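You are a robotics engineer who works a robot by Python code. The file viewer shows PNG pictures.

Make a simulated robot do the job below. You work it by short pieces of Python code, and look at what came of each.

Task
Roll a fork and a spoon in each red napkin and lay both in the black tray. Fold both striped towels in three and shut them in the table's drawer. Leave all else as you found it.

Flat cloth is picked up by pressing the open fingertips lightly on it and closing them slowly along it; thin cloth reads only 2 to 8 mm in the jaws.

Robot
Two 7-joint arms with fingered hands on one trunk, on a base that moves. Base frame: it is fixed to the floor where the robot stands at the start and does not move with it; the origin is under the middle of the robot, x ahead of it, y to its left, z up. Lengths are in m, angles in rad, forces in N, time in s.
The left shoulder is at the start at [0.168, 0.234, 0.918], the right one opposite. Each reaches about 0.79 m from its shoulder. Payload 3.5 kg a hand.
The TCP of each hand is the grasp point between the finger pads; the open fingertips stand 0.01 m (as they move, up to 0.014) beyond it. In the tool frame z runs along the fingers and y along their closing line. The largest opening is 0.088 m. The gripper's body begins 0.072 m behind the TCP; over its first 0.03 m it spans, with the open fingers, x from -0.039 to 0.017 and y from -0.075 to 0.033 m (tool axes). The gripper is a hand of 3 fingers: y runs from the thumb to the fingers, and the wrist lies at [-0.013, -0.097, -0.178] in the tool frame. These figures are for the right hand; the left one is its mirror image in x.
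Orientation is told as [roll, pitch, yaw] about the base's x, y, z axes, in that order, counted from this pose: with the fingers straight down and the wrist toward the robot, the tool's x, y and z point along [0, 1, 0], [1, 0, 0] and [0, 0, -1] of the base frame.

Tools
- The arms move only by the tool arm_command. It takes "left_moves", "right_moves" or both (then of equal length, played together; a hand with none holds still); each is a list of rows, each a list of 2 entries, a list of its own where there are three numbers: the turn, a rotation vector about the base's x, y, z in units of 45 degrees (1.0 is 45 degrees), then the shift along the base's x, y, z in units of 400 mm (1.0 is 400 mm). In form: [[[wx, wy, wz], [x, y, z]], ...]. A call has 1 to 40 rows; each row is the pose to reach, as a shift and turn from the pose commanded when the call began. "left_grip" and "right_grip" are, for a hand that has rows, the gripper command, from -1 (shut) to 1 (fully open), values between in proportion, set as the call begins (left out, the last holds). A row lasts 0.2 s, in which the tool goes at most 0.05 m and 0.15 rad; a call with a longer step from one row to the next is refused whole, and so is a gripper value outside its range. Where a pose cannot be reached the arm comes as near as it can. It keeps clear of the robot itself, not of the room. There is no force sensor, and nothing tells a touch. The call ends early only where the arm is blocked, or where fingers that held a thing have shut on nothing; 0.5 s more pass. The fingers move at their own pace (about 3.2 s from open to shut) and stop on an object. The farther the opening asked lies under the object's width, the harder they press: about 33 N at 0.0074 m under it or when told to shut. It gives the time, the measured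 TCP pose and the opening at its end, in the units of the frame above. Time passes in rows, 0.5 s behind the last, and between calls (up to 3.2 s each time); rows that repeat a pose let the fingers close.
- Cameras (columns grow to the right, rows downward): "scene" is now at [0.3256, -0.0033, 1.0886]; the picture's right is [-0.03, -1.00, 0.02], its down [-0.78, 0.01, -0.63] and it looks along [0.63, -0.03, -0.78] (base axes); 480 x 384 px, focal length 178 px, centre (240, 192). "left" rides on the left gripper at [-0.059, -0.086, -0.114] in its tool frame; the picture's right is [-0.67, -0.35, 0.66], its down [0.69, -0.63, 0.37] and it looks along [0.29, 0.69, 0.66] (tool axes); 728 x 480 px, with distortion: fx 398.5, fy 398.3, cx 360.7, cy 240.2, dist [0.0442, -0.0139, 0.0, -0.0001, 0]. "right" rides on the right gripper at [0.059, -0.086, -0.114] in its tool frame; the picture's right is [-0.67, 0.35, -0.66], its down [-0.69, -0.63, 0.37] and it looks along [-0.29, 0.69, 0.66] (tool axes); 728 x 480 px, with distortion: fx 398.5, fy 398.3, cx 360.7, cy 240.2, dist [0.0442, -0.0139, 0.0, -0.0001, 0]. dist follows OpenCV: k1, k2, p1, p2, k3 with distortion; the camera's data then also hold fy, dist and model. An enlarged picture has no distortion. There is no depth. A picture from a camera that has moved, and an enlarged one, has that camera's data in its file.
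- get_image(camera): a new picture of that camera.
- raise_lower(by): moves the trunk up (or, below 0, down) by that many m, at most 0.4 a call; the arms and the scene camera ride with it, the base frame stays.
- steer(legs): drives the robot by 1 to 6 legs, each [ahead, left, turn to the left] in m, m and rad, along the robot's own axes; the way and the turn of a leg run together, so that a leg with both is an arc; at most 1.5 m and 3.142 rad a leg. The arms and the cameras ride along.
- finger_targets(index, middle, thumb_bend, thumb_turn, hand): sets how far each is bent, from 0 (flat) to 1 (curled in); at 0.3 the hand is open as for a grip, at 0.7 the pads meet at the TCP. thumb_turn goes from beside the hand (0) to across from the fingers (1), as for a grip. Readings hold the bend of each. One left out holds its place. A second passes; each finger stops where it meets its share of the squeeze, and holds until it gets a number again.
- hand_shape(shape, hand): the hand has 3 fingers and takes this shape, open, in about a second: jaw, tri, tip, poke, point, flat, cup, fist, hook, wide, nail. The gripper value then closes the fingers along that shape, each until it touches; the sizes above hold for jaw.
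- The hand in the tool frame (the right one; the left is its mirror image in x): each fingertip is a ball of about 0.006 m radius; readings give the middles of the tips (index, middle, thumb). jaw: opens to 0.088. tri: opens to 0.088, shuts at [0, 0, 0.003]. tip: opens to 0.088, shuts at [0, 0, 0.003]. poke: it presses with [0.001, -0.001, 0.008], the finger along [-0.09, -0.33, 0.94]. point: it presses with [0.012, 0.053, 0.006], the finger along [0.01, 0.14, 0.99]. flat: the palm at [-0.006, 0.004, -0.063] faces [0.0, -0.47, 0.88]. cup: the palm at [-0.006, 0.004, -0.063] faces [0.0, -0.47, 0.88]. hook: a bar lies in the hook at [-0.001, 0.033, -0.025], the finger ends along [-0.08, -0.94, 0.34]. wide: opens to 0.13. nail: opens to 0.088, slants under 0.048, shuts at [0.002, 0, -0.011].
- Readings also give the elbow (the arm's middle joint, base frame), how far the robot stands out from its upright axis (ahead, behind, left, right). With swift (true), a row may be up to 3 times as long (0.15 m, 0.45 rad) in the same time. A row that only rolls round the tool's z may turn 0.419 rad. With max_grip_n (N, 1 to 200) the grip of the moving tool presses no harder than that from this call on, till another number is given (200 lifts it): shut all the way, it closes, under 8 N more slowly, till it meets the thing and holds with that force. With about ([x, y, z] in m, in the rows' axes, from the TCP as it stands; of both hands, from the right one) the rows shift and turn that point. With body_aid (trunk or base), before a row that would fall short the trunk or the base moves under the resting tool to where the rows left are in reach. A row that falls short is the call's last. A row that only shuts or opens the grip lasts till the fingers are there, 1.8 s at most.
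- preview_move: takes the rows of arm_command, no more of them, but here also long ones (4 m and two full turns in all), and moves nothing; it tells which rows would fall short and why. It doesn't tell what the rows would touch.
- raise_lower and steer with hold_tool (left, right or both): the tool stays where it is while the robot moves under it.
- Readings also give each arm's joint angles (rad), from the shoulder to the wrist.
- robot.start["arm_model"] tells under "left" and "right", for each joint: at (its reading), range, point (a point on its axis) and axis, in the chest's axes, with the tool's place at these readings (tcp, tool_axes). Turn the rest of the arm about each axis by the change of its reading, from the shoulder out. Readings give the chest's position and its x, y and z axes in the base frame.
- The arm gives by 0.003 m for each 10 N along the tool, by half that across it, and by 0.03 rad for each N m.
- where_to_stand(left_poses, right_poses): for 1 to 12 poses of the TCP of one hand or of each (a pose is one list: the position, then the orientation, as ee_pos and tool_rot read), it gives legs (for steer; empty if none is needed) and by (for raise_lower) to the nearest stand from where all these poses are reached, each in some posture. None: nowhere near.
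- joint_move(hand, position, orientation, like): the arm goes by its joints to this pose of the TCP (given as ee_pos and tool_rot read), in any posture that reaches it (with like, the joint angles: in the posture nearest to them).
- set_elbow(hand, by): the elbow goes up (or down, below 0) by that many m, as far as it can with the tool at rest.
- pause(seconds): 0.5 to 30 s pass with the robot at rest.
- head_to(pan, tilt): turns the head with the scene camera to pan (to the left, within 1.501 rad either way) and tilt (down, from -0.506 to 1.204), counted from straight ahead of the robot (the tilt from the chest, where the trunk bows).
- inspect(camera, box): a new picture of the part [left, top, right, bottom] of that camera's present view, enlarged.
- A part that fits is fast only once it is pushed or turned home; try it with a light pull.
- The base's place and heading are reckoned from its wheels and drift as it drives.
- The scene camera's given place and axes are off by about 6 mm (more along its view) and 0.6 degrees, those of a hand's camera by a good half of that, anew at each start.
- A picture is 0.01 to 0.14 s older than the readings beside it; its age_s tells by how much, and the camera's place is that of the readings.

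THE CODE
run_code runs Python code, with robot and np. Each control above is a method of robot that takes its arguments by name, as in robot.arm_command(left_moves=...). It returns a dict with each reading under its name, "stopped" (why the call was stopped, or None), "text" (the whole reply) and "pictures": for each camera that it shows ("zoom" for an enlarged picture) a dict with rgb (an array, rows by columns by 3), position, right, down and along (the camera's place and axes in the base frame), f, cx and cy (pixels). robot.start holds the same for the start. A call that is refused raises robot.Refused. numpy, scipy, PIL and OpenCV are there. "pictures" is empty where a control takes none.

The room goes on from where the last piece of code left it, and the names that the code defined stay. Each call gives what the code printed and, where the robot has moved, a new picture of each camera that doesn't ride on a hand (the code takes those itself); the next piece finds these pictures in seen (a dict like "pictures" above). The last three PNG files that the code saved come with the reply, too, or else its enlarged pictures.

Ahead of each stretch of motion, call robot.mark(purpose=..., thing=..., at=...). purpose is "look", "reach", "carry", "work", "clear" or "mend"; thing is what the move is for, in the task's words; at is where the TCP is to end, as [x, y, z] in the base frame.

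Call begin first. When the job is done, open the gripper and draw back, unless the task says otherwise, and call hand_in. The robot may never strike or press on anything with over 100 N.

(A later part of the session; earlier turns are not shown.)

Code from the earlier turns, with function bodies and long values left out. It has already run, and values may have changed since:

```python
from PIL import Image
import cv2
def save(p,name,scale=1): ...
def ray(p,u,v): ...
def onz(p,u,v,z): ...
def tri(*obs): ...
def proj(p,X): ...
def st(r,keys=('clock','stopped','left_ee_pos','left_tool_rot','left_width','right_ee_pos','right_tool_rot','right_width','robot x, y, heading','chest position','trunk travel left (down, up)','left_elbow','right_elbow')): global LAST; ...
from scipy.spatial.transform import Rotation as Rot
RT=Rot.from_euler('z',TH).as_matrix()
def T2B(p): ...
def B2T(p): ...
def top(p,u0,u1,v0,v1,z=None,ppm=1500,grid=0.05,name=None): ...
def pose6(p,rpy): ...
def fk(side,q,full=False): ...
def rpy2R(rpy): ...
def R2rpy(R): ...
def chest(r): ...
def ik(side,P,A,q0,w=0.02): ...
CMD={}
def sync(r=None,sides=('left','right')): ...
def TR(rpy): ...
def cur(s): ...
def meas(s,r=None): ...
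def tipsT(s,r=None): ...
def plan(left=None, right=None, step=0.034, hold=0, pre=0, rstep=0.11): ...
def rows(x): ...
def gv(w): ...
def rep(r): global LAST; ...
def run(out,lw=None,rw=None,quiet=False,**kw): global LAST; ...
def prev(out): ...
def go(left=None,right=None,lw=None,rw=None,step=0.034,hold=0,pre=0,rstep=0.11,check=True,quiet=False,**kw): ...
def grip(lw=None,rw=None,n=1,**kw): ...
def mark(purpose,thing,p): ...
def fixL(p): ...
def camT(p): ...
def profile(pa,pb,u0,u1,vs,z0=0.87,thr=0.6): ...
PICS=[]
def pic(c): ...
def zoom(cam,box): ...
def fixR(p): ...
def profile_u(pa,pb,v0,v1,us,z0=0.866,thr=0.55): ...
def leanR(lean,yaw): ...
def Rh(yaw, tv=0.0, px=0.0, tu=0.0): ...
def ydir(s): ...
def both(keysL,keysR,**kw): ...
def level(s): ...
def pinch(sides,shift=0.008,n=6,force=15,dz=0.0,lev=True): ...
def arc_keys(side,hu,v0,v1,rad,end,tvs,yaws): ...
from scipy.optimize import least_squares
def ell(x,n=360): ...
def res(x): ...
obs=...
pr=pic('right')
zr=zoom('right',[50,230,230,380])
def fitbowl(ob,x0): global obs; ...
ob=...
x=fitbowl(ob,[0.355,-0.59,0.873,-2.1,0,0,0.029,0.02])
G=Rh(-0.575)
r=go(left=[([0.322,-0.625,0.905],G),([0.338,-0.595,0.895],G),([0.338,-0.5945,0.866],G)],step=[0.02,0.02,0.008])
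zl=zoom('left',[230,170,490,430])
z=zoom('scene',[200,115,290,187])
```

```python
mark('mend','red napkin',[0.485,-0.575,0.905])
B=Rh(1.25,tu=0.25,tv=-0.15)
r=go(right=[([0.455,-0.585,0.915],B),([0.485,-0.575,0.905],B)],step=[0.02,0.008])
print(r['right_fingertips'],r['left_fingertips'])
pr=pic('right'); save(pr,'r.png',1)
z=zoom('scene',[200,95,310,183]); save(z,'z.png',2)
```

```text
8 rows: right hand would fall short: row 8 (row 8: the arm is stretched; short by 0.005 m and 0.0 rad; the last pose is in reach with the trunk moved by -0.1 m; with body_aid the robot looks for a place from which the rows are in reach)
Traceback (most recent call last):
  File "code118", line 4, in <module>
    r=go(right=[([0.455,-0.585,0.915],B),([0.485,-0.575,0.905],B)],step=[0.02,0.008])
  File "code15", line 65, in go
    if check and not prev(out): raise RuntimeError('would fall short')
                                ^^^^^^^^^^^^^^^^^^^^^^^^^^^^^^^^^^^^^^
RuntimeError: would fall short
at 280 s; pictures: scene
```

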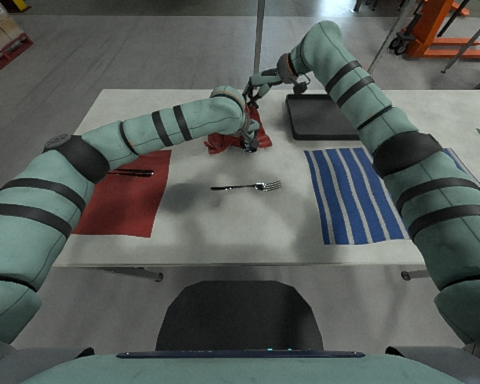

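```python
def camT(s,p,R):
    return B2T(T2B(p)+R@np.array([0.059 if s=='right' else -0.059,-0.086,-0.114]))
B=Rh(1.25,tu=0.3,tv=-0.28)
print(camT('right',[0.455,-0.59,0.915],B),camT('right',[0.485,-0.585,0.905],B), B2T(CMD['left'][0]+CMD['left'][1]@np.array([-0.02,0.033,-0.09])))
r=go(right=[([0.455,-0.595,0.915],B),([0.485,-0.585,0.905],B)],step=[0.02,0.008])
print(r['right_fingertips'],r['left_fingertips'])
pr=pic('right'); save(pr,'r.png',1)
z=zoom('scene',[200,95,310,183]); save(z,'z.png',2)
```

```text
[ 0.3436 -0.6758  0.9791] [ 0.3736 -0.6708  0.9691] [ 0.3548 -0.6292  0.956 ]
7 rows: every row is in reach
t 282.1 stopped None 
  left: [ 0.3384 -0.5938  0.8719] [-0.005 -0.004 -0.576] w=0.0 err=[0.3239 0.6958 5.9   ] 
  right: [ 0.4837 -0.5847  0.9038] [-0.171 -0.37   1.243] w=0.0 err=[-1.3151  0.1908 -1.2   ]
  NOTE ["right joints allow a turn about the tool's z of: [2.269, -0.175]"]
[[0.0064, 0.0226, 0.0027], [-0.0074, -0.0088, -0.0006], [0.0012, 0.0147, -0.0026]] [[-0.0043, -0.0039, 0.0011], [0.0086, -0.0006, 0.0012], [0.0033, -0.0028, 0.0008]]
at 283 s; pictures: scene, r.png, z.png
```

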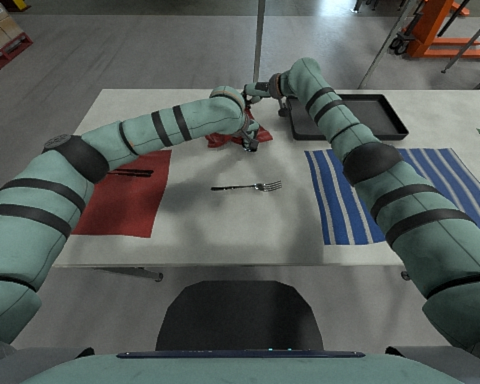

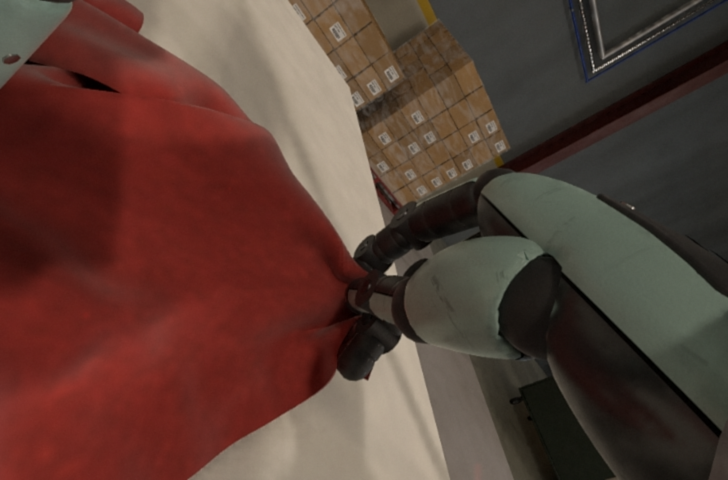

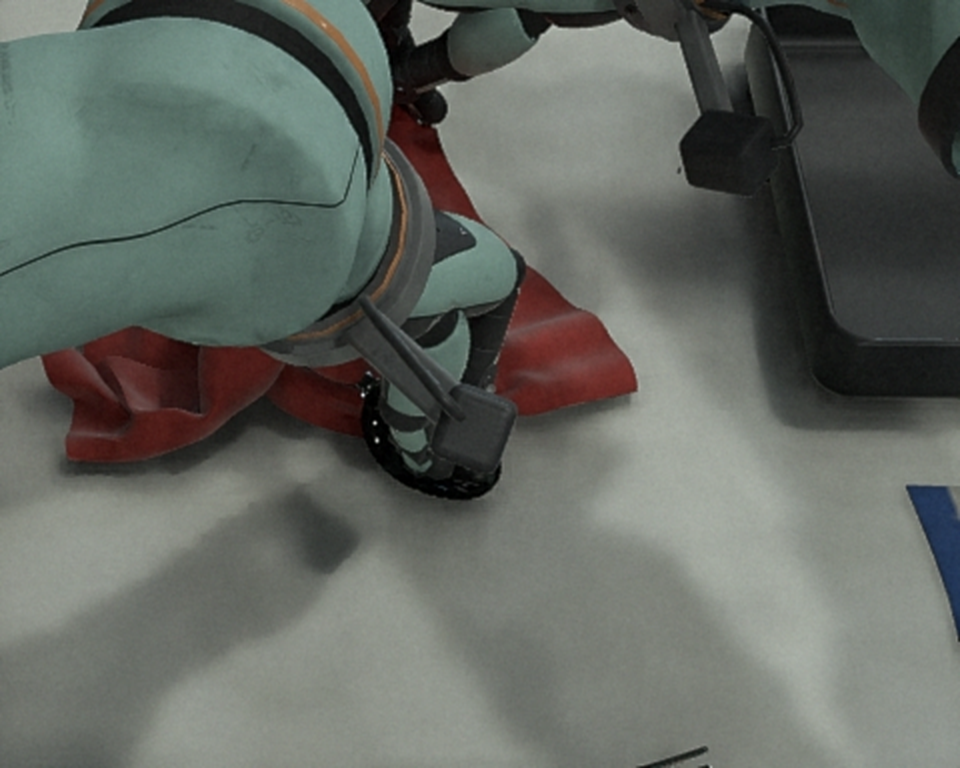

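```python
mark('mend','red napkin',[0.517,-0.58,0.905])
B=Rh(0.85,tu=0.28,tv=-0.28)
r=go(right=[([0.517,-0.58,0.905],B)],step=0.007)
print(r['right_fingertips'],r['left_fingertips'])
pr=pic('right'); save(pr,'r.png',1)
z=zoom('scene',[200,95,310,183]); save(z,'z.png',2)
```

```text
5 rows: every row is in reach
t 284.2 stopped None 
  left: [ 0.3382 -0.5942  0.8715] [-0.004 -0.002 -0.578] w=0.0 err=[0.1239 0.2958 5.5   ] 
  right: [ 0.5174 -0.58    0.9053] [-0.023 -0.394  0.819] w=0.0 err=[0.37   0.0519 0.3   ]
  NOTE ["right joints allow a turn about the tool's z of: [0.175, -0.175]"]
[[0.0064, 0.0226, 0.0027], [-0.0074, -0.0088, -0.0006], [0.0012, 0.0147, -0.0026]] [[-0.0021, -0.0037, 0.0012], [0.0104, 0.0003, 0.0016], [0.0042, -0.0031, 0.0004]]
at 284 s; pictures: scene, r.png, z.png
```

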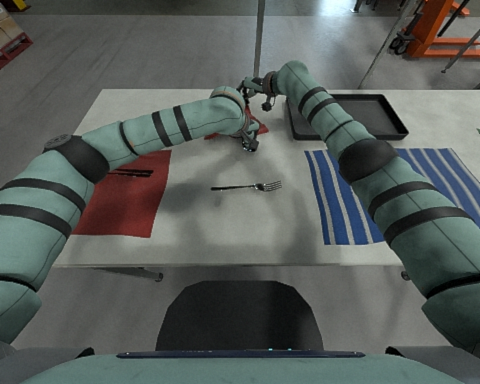

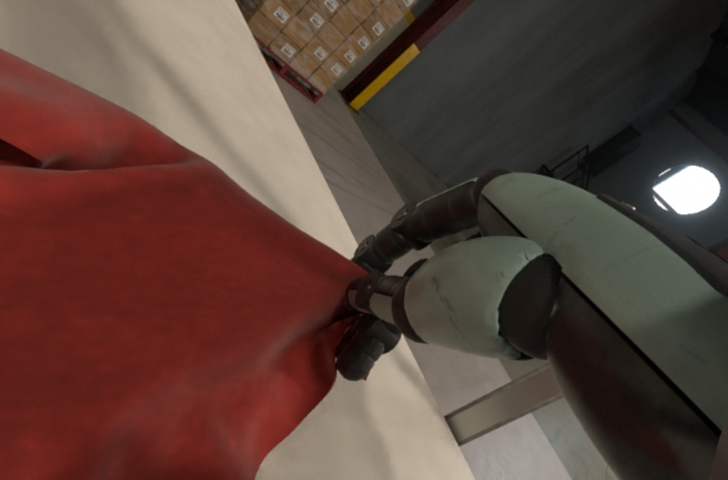

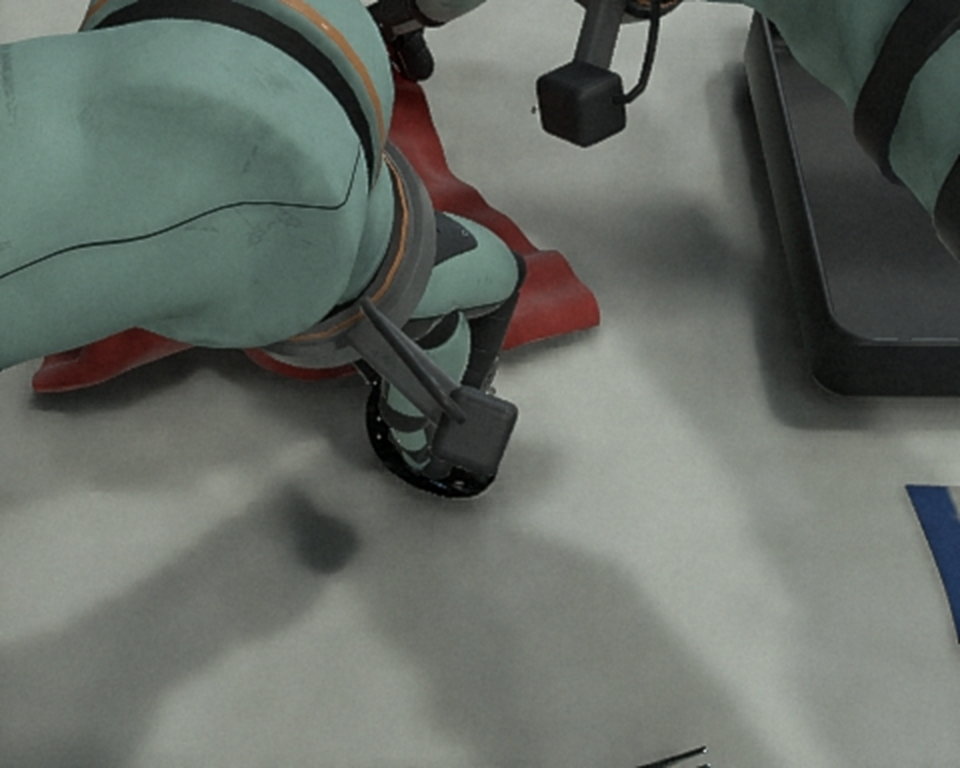

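```python
mark('mend','spoon',[0.262,-0.625,0.868])
r=go(left=[([0.262,-0.625,0.868],G)],right=[([0.522,-0.58,0.935],B)],step=0.012)
print(r['right_fingertips'],r['left_fingertips'])
pr=pic('right'); save(pr,'r.png',1)
pl=pic('left'); save(pl,'l.png',1)
z=zoom('scene',[195,85,325,189]); save(z,'z.png',2)
```

```text
7 rows: every row is in reach
t 286.3 stopped None 
  left: [ 0.2633 -0.6242  0.8726] [-0.002 -0.004 -0.576] w=0.0 err=[1.2221 0.9151 4.6   ] 
  right: [ 0.5223 -0.5803  0.9346] [-0.023 -0.394  0.819] w=0.0 err=[ 0.3031 -0.2218 -0.4   ]
  NOTE ["left joints allow a turn about the tool's z of: [2.094, -1.396]", "right joints allow a turn about the tool's z of: [1.571, 0.0]"]
[[0.0064, 0.0226, 0.0027], [-0.0074, -0.0088, -0.0006], [0.0012, 0.0147, -0.0026]] [[-0.0047, -0.0031, 0.0008], [0.009, 0.0033, 0.0031], [0.002, -0.003, 0.0013]]
at 287 s; pictures: scene, r.png, l.png, z.png
```

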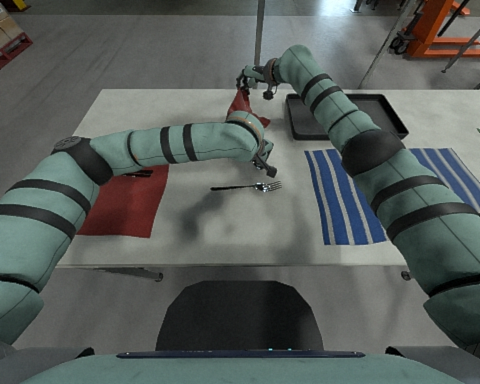

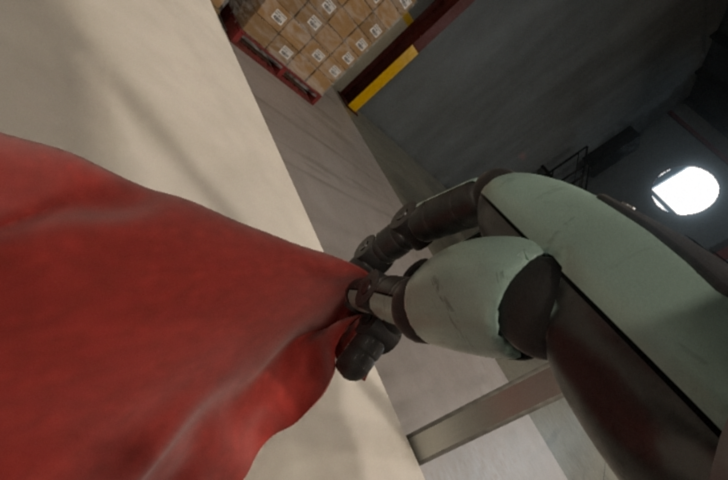

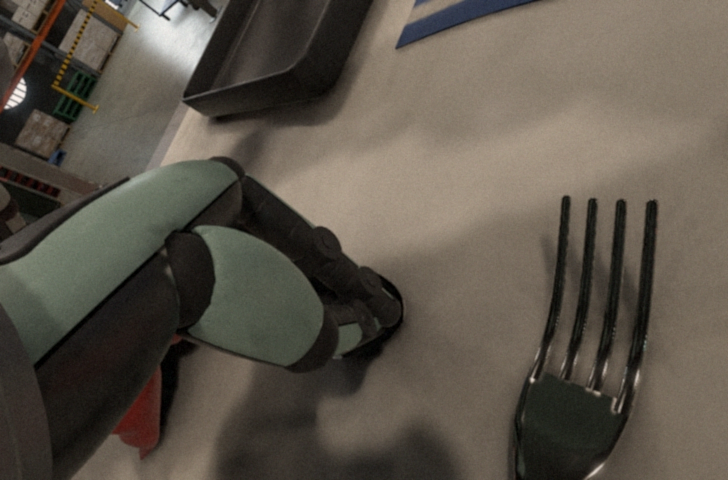

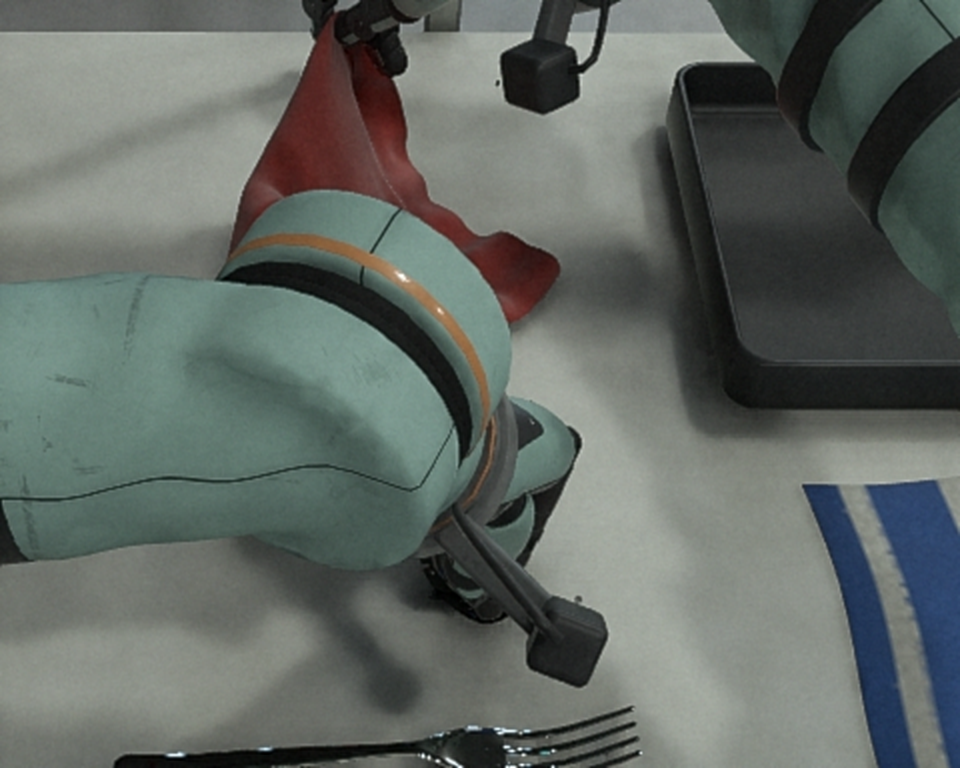

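```python
mark('mend','red napkin',[0.52,-0.60,1.12])
B2=Rh(0.7,tu=0.35,tv=-0.6)
r=go(right=[([0.53,-0.585,1.0],Rh(0.8,tu=0.3,tv=-0.4)),([0.53,-0.60,1.12],B2)],step=[0.018,0.025])
print(r['right_fingertips'],r['left_fingertips'])
pr=pic('right'); save(pr,'r.png',1)
pl=pic('left'); save(pl,'l.png',1)
z=zoom('scene',[165,25,355,177]); save(z,'z.png',2)
```

```text
9 rows: every row is in reach
t 290.3 stopped None 
  left: [ 0.263  -0.6249  0.8733] [ 0.    -0.007 -0.578] w=0.0 err=[1.0221 0.2151 5.3   ] 
  right: [ 0.5302 -0.5996  1.12  ] [-0.1   -0.679  0.622] w=0.0 err=[0.161  0.4281 0.    ]
  NOTE ["right joints allow a turn about the tool's z of: [1.745, -0.698]"]
[[0.0064, 0.0226, 0.0027], [-0.0074, -0.0088, -0.0006], [0.0012, 0.0147, -0.0026]] [[-0.0071, -0.0014, 0.0027], [0.0106, 0.0023, 0.0026], [0.0028, -0.0039, -0.0005]]
at 291 s; pictures: scene, r.png, l.png, z.png
```

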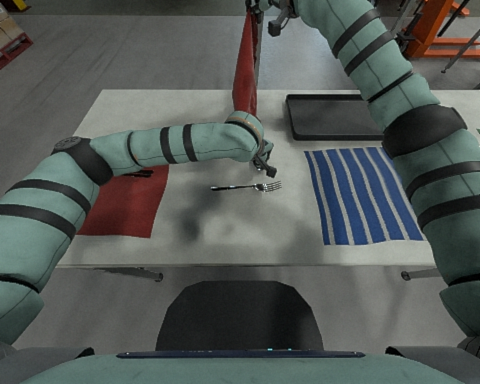

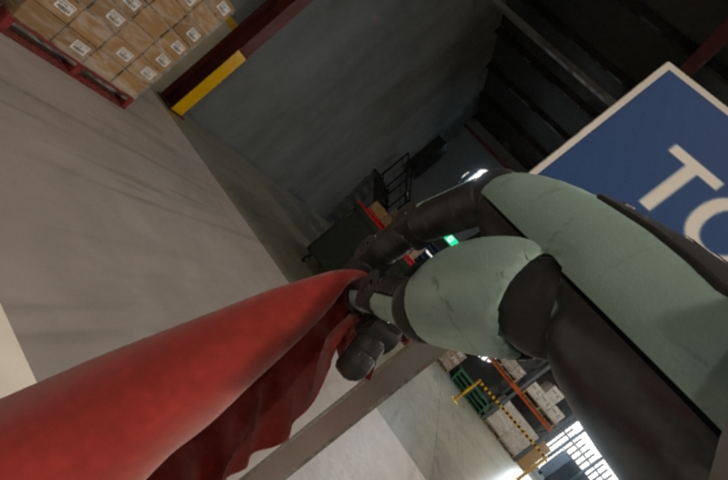

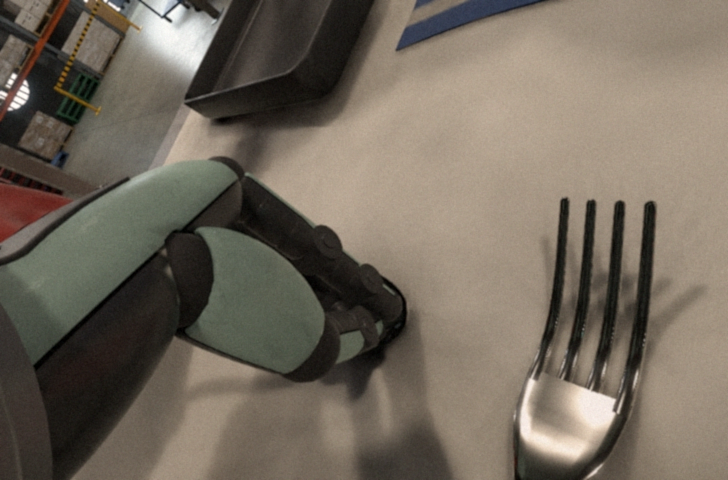

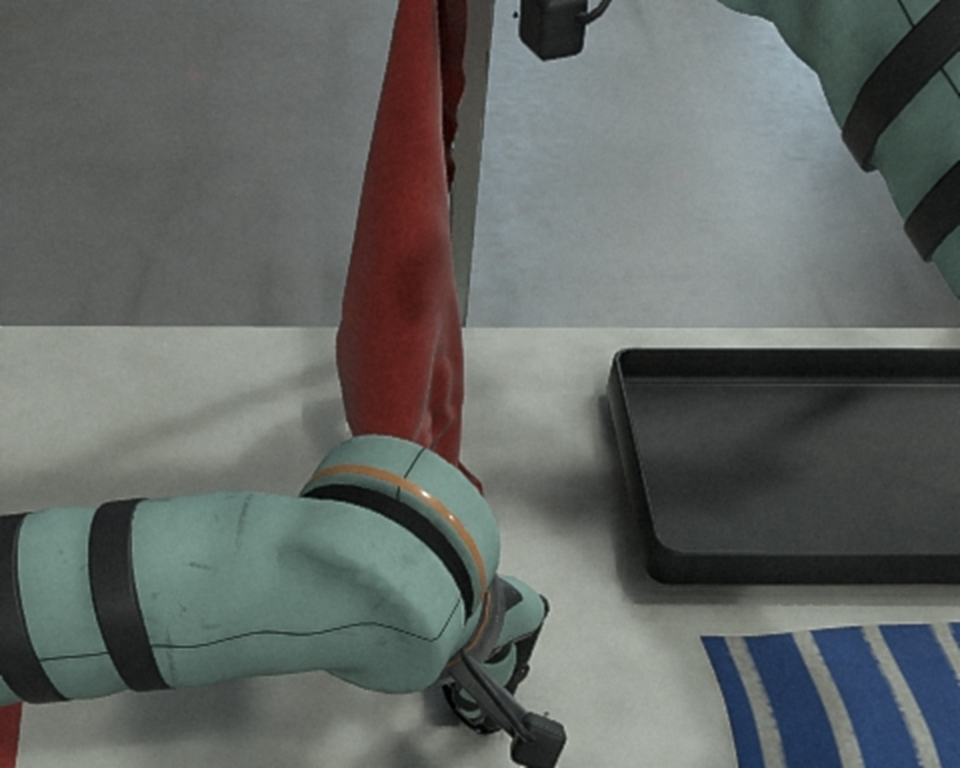

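```python
mark('mend','red napkin',[0.50,-0.62,1.265])
B3=Rh(0.6,tu=0.4,tv=-1.0)
out=plan(right=[([0.50,-0.62,1.265],B3)],step=0.022); prev(out)
r=go(right=[([0.50,-0.62,1.265],B3)],step=0.022)
print(r['right_fingertips'],r['left_fingertips'])
pl=pic('left'); save(pl,'l.png',1)
z=zoom('scene',[150,0,370,176]); save(z,'z.png',2)
```

```text
7 rows: every row is in reach
7 rows: every row is in reach
t 293.4 stopped None 
  left: [ 0.2628 -0.6249  0.8731] [-0.002 -0.005 -0.578] w=0.0 err=[0.8221 0.2151 5.1   ] 
  right: [ 0.4997 -0.6196  1.2643] [-0.236 -1.03   0.513] w=0.0 err=[-0.3321  0.3384 -0.7   ]
  NOTE ["right joints allow a turn about the tool's z of: [1.745, -0.524]"]
[[0.0064, 0.0226, 0.0027], [-0.0074, -0.0088, -0.0006], [0.0012, 0.0147, -0.0026]] [[-0.0071, -0.0014, 0.0027], [0.0106, 0.0023, 0.0026], [0.0028, -0.0039, -0.0005]]
at 294 s; pictures: scene, l.png, z.png
```

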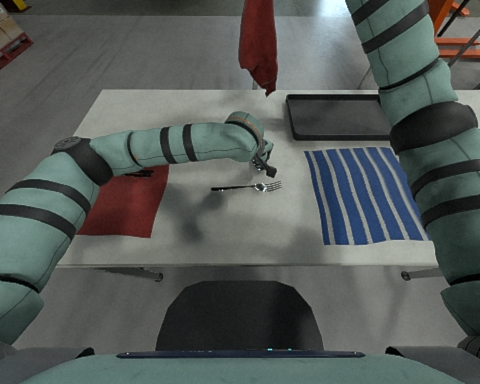

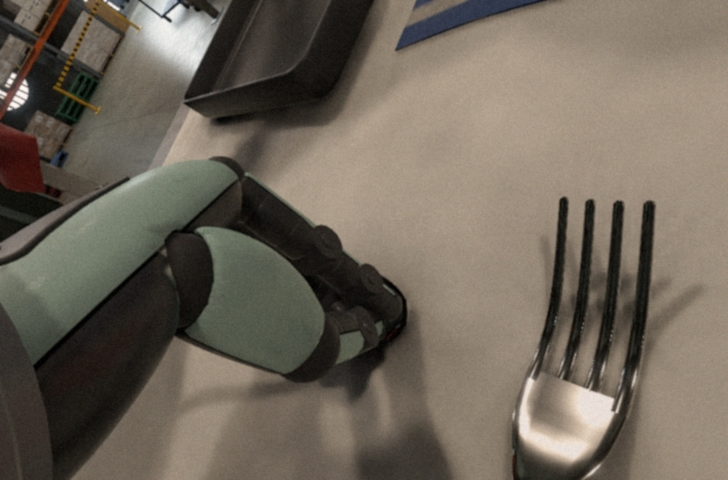

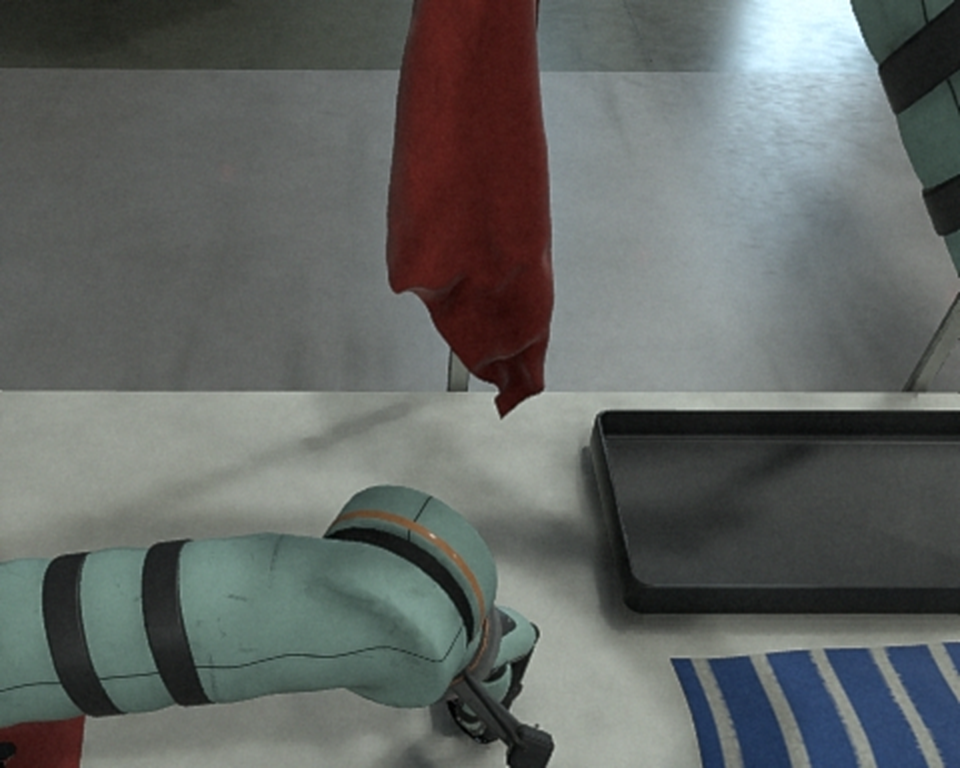

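```python
zs=[q for q in PICS if q[0]=='scenez']
for q in zs[-5:]: print(q[1],q[2]['f'])
zq=zs[-4][2]
for px in [(372,378),(462,494)]: print(B2T(onz(zq,px[0]/2,px[1]/2,0.872)))
z=zoom('scene',[232,140,282,180]); save(z,'z.png',2)
zl=zoom('left',[150,250,450,450]); save(zl,'l.png',1.3)
```

```text
282.1 777.4
284.2 777.4
286.3 657.8
290.3 450.1
293.4 388.7
[ 0.3718 -0.571   0.872 ]
[ 0.3148 -0.6017  0.872 ]
at 298 s; pictures: z.png, l.png
```

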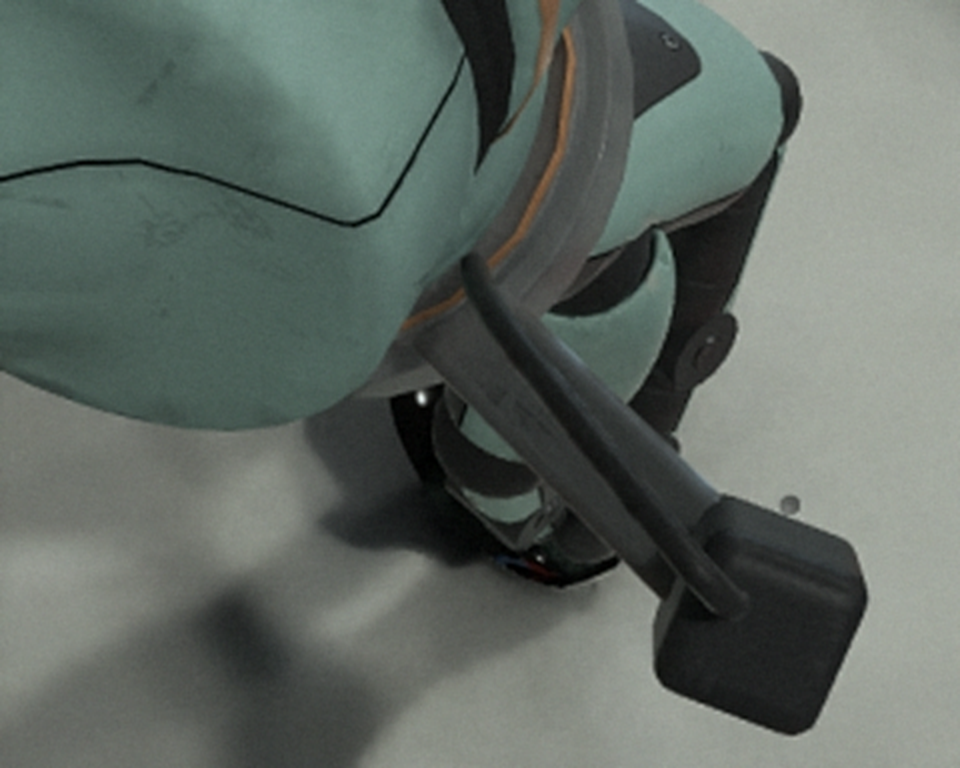

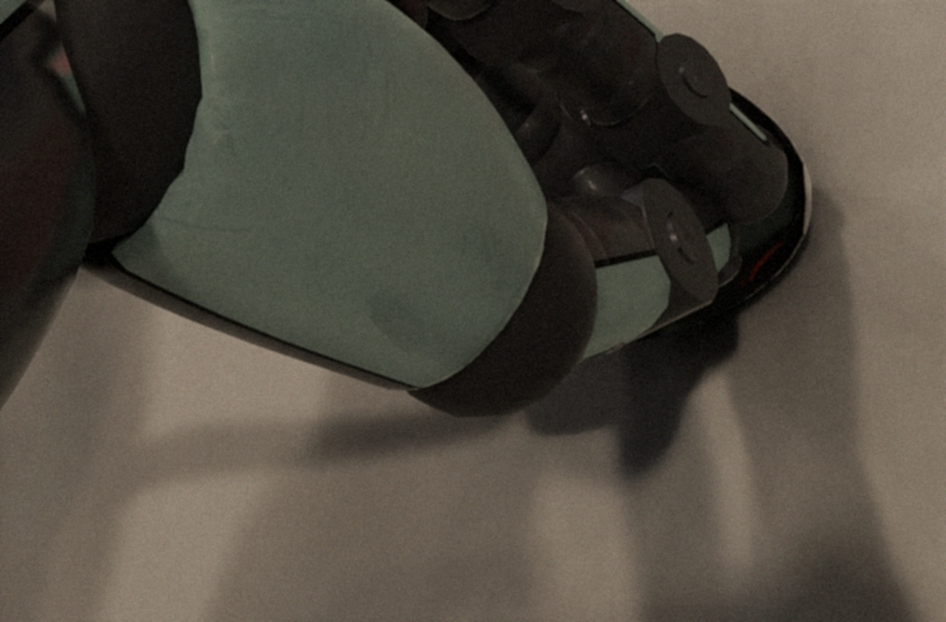

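```python
mark('mend','spoon',[0.235,-0.72,0.869])
G2=Rh(-0.98)
r=go(left=[([0.262,-0.685,0.869],Rh(-0.8)),([0.24,-0.72,0.869],G2)],step=0.016,quiet=True)
mark('mend','red napkin',[0.36,-0.42,1.02])
H=Rh(-0.9,px=0.6)
print(RT.T@H)
r=go(left=[([0.24,-0.72,0.885],G2),([0.25,-0.69,0.93],G2),([0.36,-0.42,1.0],H)],lw=0.0,step=[0.008,0.025,0.04])
pl=pic('left'); save(pl,'l.png',1)
z=zoom('scene',[150,0,370,176]); save(z,'z.png',2)
```

```text
7 rows: every row is in reach
[[ 0.7833  0.513  -0.351 ]
 [ 0.6216 -0.6465  0.4423]
 [ 0.     -0.5646 -0.8253]]
12 rows: every row is in reach
t 303.5 stopped None 
  left: [ 0.3601 -0.4199  0.9997] [-0.003  0.597 -0.9  ] w=0.0 err=[ 0.0925  0.124  -0.3   ] 
  right: [ 0.5003 -0.6192  1.2642] [-0.236 -1.028  0.515] w=0.0 err=[ 0.1679  0.8384 -0.8   ]
  NOTE ["left joints allow a turn about the tool's z of: [0.524, -2.094]"]
at 304 s; pictures: scene, l.png, z.png
```

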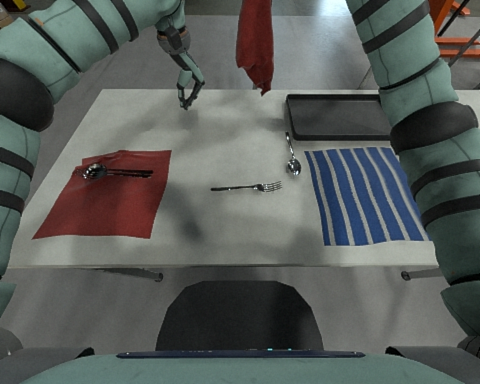

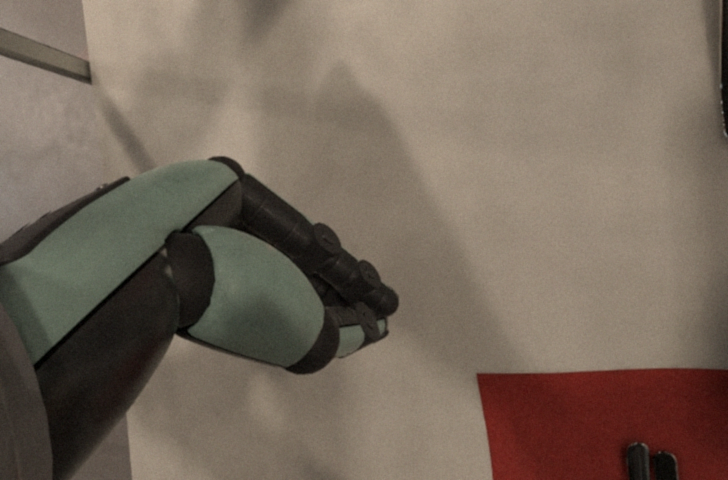

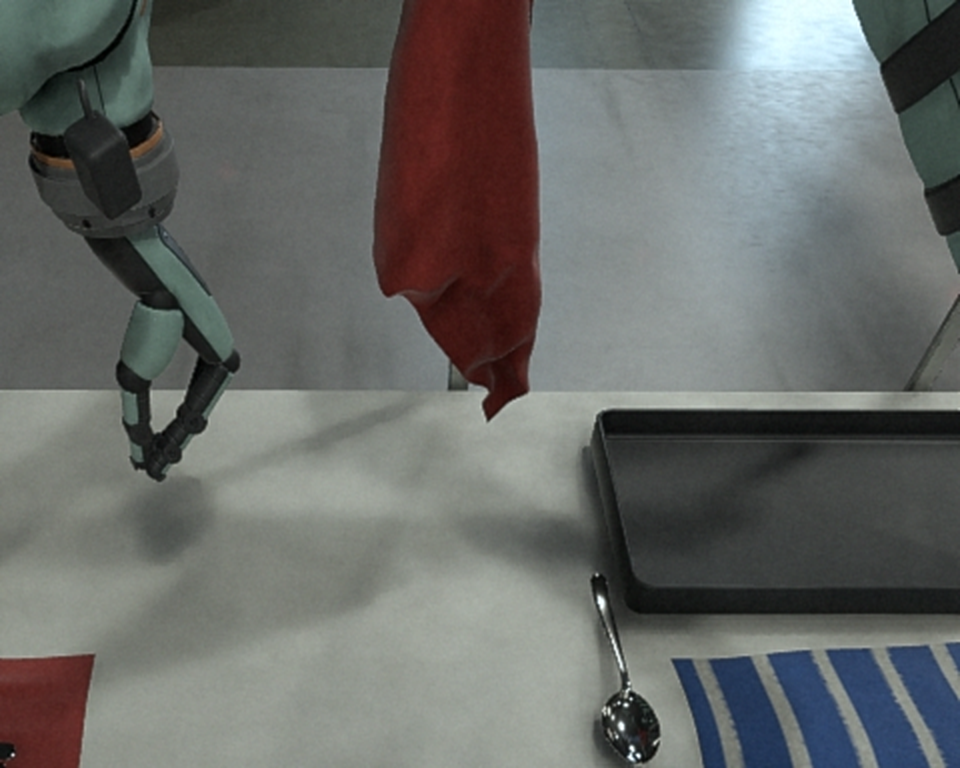

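```python
Rz=lambda a:Rot.from_euler('z',a).as_matrix()
B4=Rz(1.0)@B3
print(RT.T@B3,RT.T@B4)
H=Rh(0.0,tu=-1.0)
mark('mend','red napkin',[0.36,-0.44,1.03])
r=go(left=[([0.36,-0.44,1.03],H)],right=[([0.42,-0.61,1.28],B4)],lw=0.05,rstep=0.09)
r=robot.head_to(pan=0,tilt=0.55); LAST=r
```

```text
[[-0.3051  0.4459  0.8415]
 [ 0.9452  0.2496  0.2104]
 [-0.1162  0.8596 -0.4977]] [[-0.9602  0.0309  0.2776]
 [ 0.254   0.5101  0.8218]
 [-0.1162  0.8596 -0.4977]]
18 rows: every row is in reach
t 308.0 stopped None 
  left: [ 0.3598 -0.4395  1.0297] [-0.998  0.002 -0.005] w=0.0511 err=[-0.3024  0.4919 -0.3   ] 
  right: [ 0.4205 -0.6099  1.2798] [-0.232 -1.031  1.508] w=0.0 err=[ 0.4869  0.1842 -0.2   ]
  NOTE ["left joints allow a turn about the tool's z of: [2.094, -1.745]", "right joints allow a turn about the tool's z of: [2.793, -0.349]"]
at 309 s; pictures: scene
```

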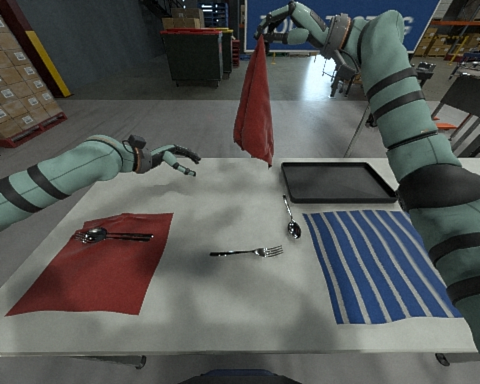

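```python
pl=pic('left'); save(pl,'l.png',1.3)
z=zoom('scene',[140,50,380,242]); save(z,'z.png',2)
pr=pic('right'); save(pr,'r.png',1)
```

```text
at 309 s; pictures: l.png, z.png, r.png
```

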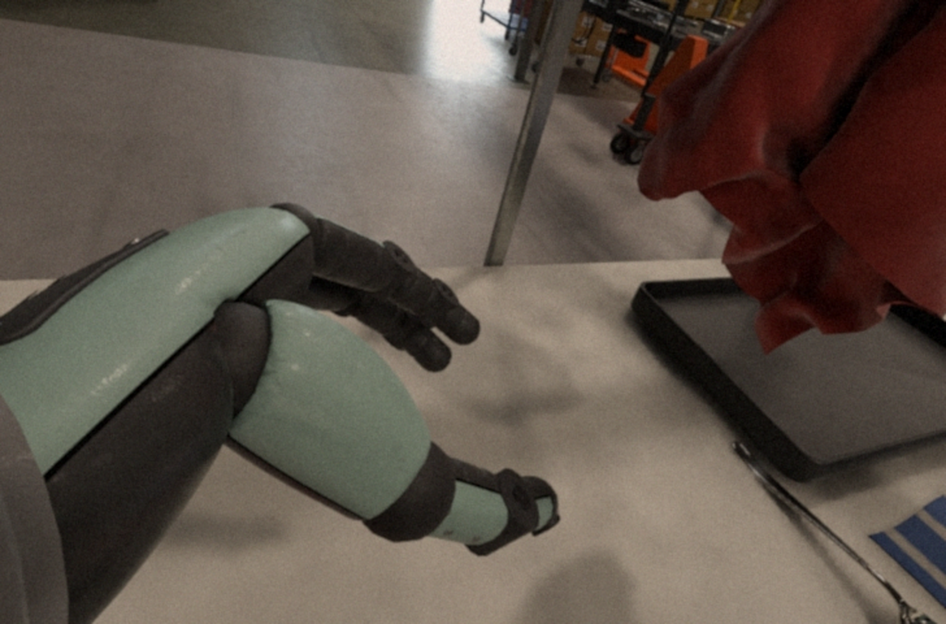

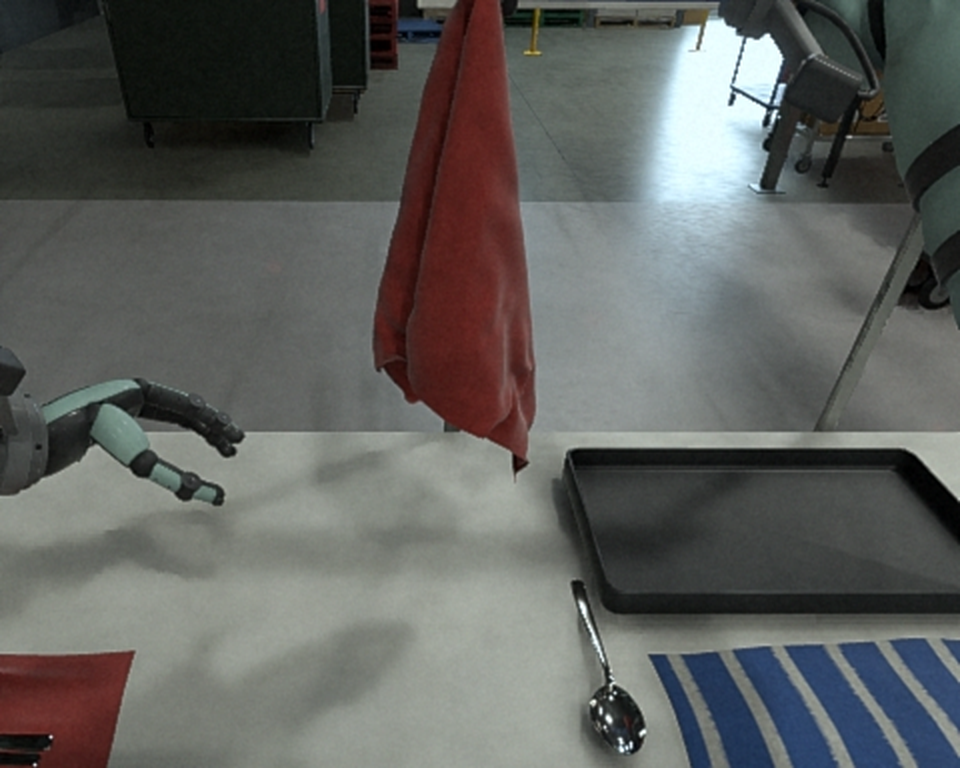

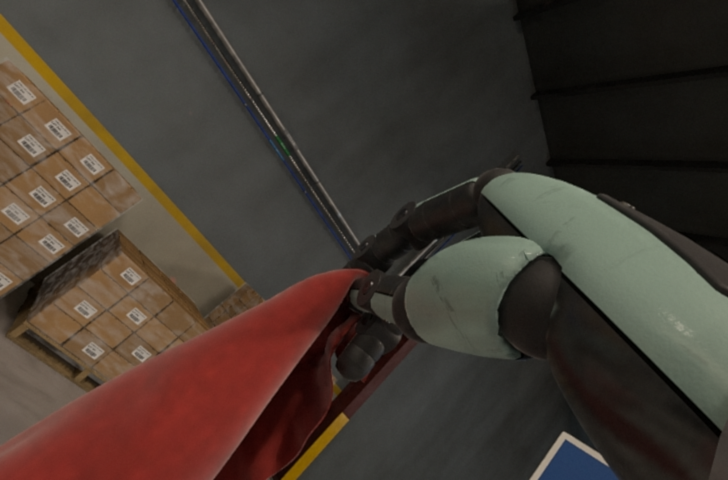

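```python
z=zoom('scene',[215,105,295,175]); save(z,'z.png',2)
zl=zoom('left',[428,0,728,300]); save(zl,'l.png',1.6)
def bright(name,g=1.8):
    im=np.array(Image.open(name)).astype(float)/255; Image.fromarray((np.clip(im*g,0,1)**0.8*255).astype(np.uint8)).save(name)
bright('z.png',1.5);bright('l.png',2)
```

```text
at 309 s; pictures: z.png, l.png
```

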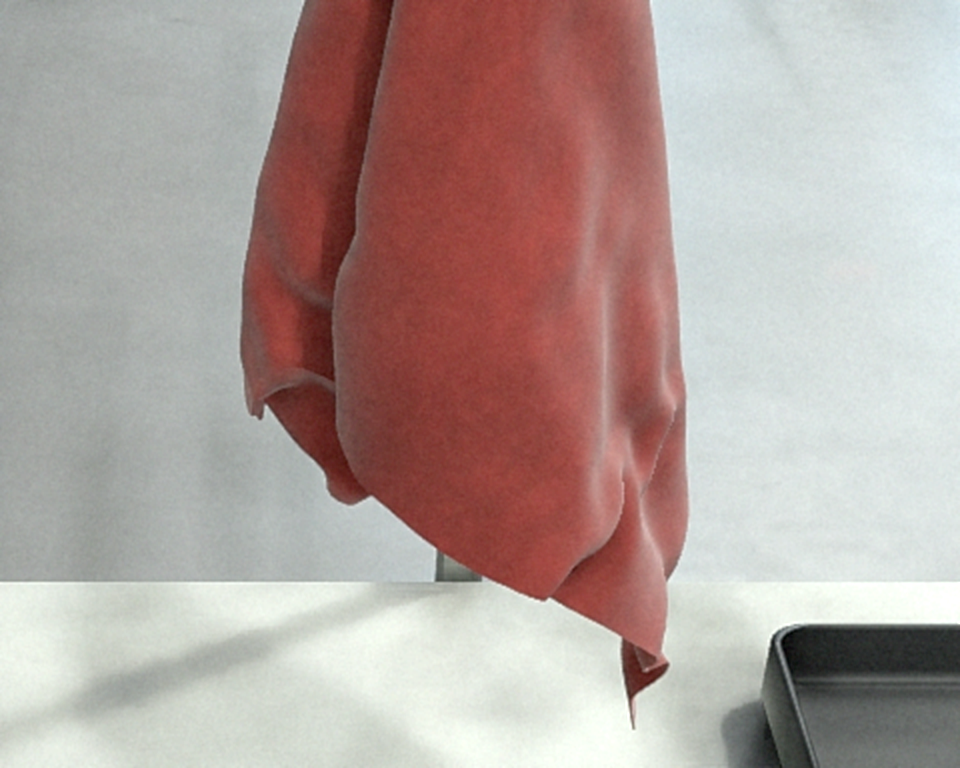

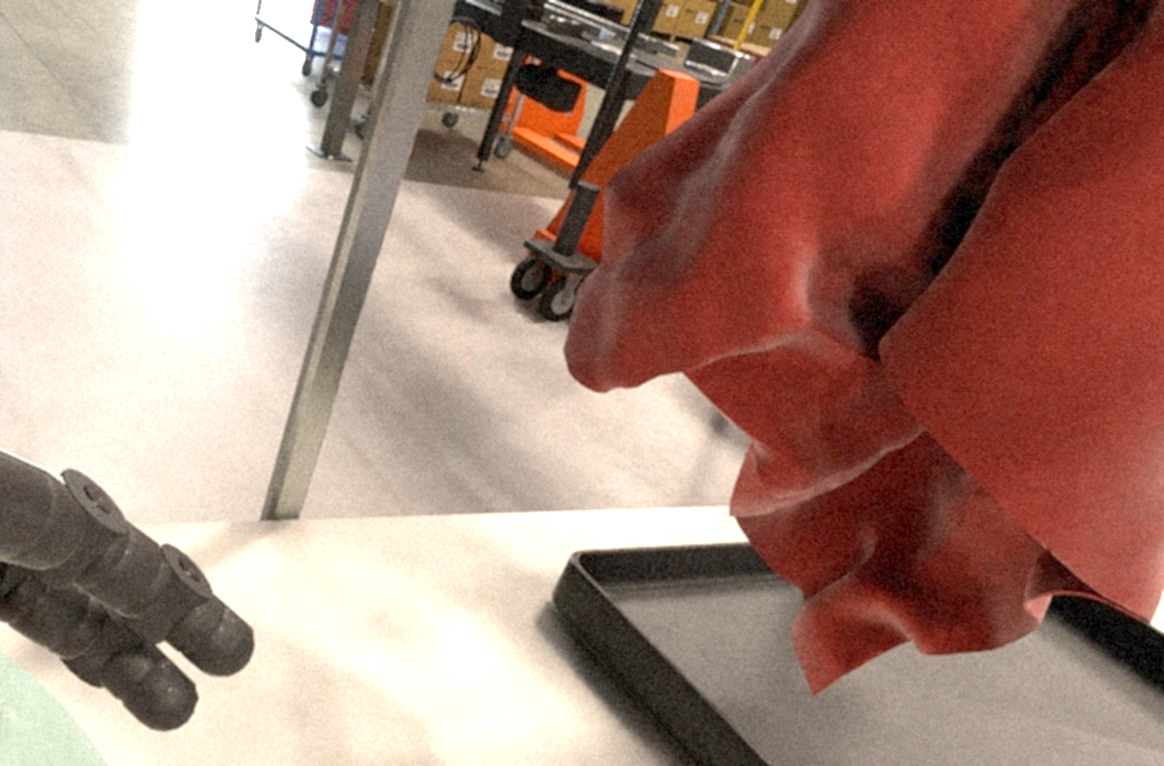

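```python
zlf=fixL(zl); P0=np.array([0.42,-0.61,1.28]); print(tipsT('right'))
for n,a,b in [('near corner',(350,465),(880,350)),('far lobe',(255,412),(595,388)),('tip',(632,728),(815,693)),('lobe2',(340,498),(735,512)),('edge',(545,600),(1150,620)),('bump',(340,270),(1000,170))]:
    t=tri((z,a[0]/2,a[1]/2),(zlf,b[0]/1.6,b[1]/1.6)); q=B2T(t[0]); print(n,q,t[1],np.linalg.norm(q-tipsT('right')[[0,2]].mean(0)))
```

```text
[[ 0.416  -0.5944  1.2971]
 [ 0.4272 -0.6168  1.2734]
 [ 0.4192 -0.6042  1.2936]]
near corner [ 0.3901 -0.5698  1.0794] [0.0109, 0.0109] 0.21961736173280608
far lobe [ 0.4347 -0.5464  1.0589] [0.0007, 0.0007] 0.2429104852718395
tip [ 0.4055 -0.6526  0.9769] [0.0014, 0.0014] 0.3230370177737544
lobe2 [ 0.4041 -0.5685  1.0481] [0.0015, 0.0015] 0.2494817535987026
edge [ 0.3458 -0.6156  1.0578] [0.0012, 0.0012] 0.2486668165782534
bump [ 0.3918 -0.5673  1.1194] [0.0032, 0.0032] 0.18065602577254194
at 309 s; pictures: none, as the robot has not moved
```

```python
im=np.array(Image.open('z.png')).copy()
for b,col in [((880,350),(0,255,0)),((920,428),(0,0,255)),((1000,170),(255,255,0)),((800,332),(0,255,255))]:
    o,d=ray(zlf,b[0]/1.6,b[1]/1.6)
    for s_ in np.arange(0.15,0.36,0.01):
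        q=proj(z,(o+s_*d)[None])[0]*2
        cv2.circle(im,(int(q[0]),int(q[1])),2,col,-1)
        if round(s_*100)%3==0: cv2.putText(im,f'{s_:.2f}',(int(q[0]),int(q[1])-4),0,0.4,col,1)
Image.fromarray(im).save('z2.png')
o,d=ray(zlf,880/1.6,350/1.6)
for s_ in np.arange(0.2,0.3,0.01): q=B2T(o+s_*d); print(round(s_,2),q,np.linalg.norm(q-[0.4176,-0.599,1.295]))
```

```text
0.2 [ 0.377  -0.5397  1.0968] 0.2108268790913658
0.21 [ 0.3821 -0.5479  1.0946] 0.2098297988461595
0.22 [ 0.3873 -0.5562  1.0924] 0.20930627324625065
0.23 [ 0.3925 -0.5645  1.0901] 0.20925985653404386
0.24 [ 0.3977 -0.5727  1.0879] 0.2096908655451234
0.25 [ 0.4028 -0.581   1.0857] 0.21059636898455159
0.26 [ 0.408  -0.5893  1.0835] 0.21197028604474683
0.27 [ 0.4132 -0.5975  1.0812] 0.21380358673863792
0.28 [ 0.4183 -0.6058  1.079 ] 0.21608457890076438
0.29 [ 0.4235 -0.6141  1.0768] 0.21879926136789185
at 309 s; pictures: z2.png
```

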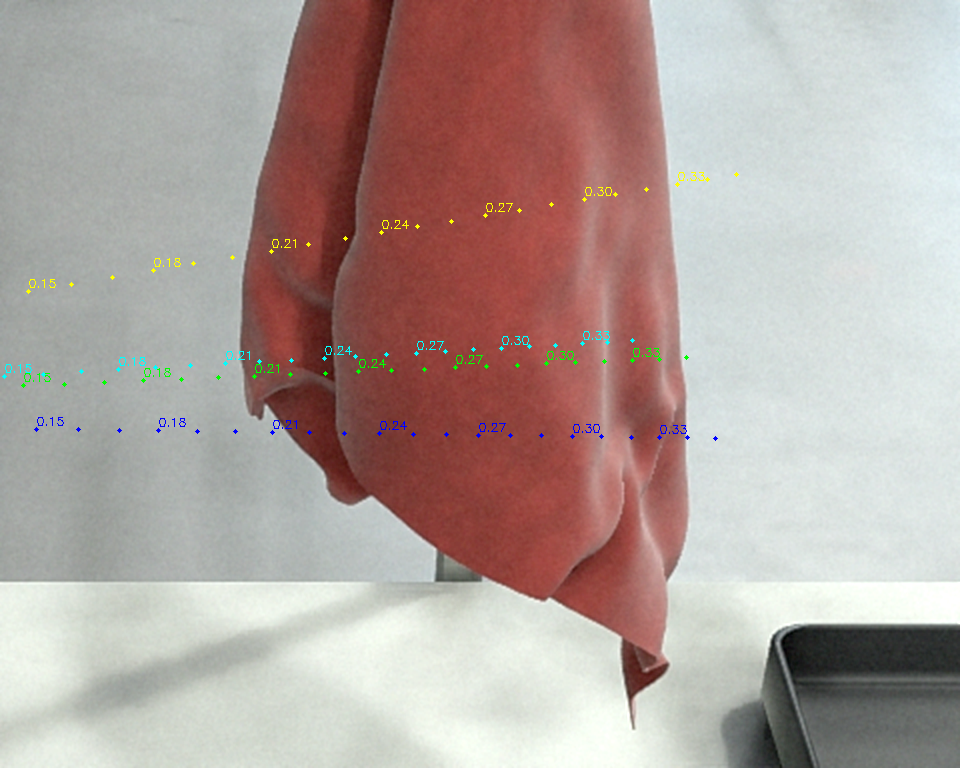

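```python
mark('mend','red napkin',[0.405,-0.658,0.995])
H=Rh(0.0,tu=-1.5)
r=go(left=[([0.395,-0.53,0.995],Rh(0,tu=-1.4)),([0.405,-0.645,0.992],H)],lw=0.06,step=[0.03,0.022])
pl=pic('left'); save(pl,'l.png',1.3)
z=zoom('scene',[215,125,305,197]); save(z,'z.png',2)
print(tipsT('left'))
```

```text
9 rows: every row is in reach
t 311.6 stopped None 
  left: [ 0.4053 -0.6451  0.9911] [-1.501 -0.004  0.   ] w=0.0612 err=[ 0.2717 -0.0258 -0.9   ] 
  right: [ 0.4206 -0.611   1.2797] [-0.232 -1.031  1.508] w=0.0 err=[ 0.6869 -0.9158 -0.3   ]
  NOTE ["left joints allow a turn about the tool's z of: [1.222, -1.92]"]
[[ 0.4413 -0.6491  0.996 ]
 [ 0.4418 -0.6477  0.9824]
 [ 0.3691 -0.6476  0.9902]]
at 312 s; pictures: scene, l.png, z.png
```

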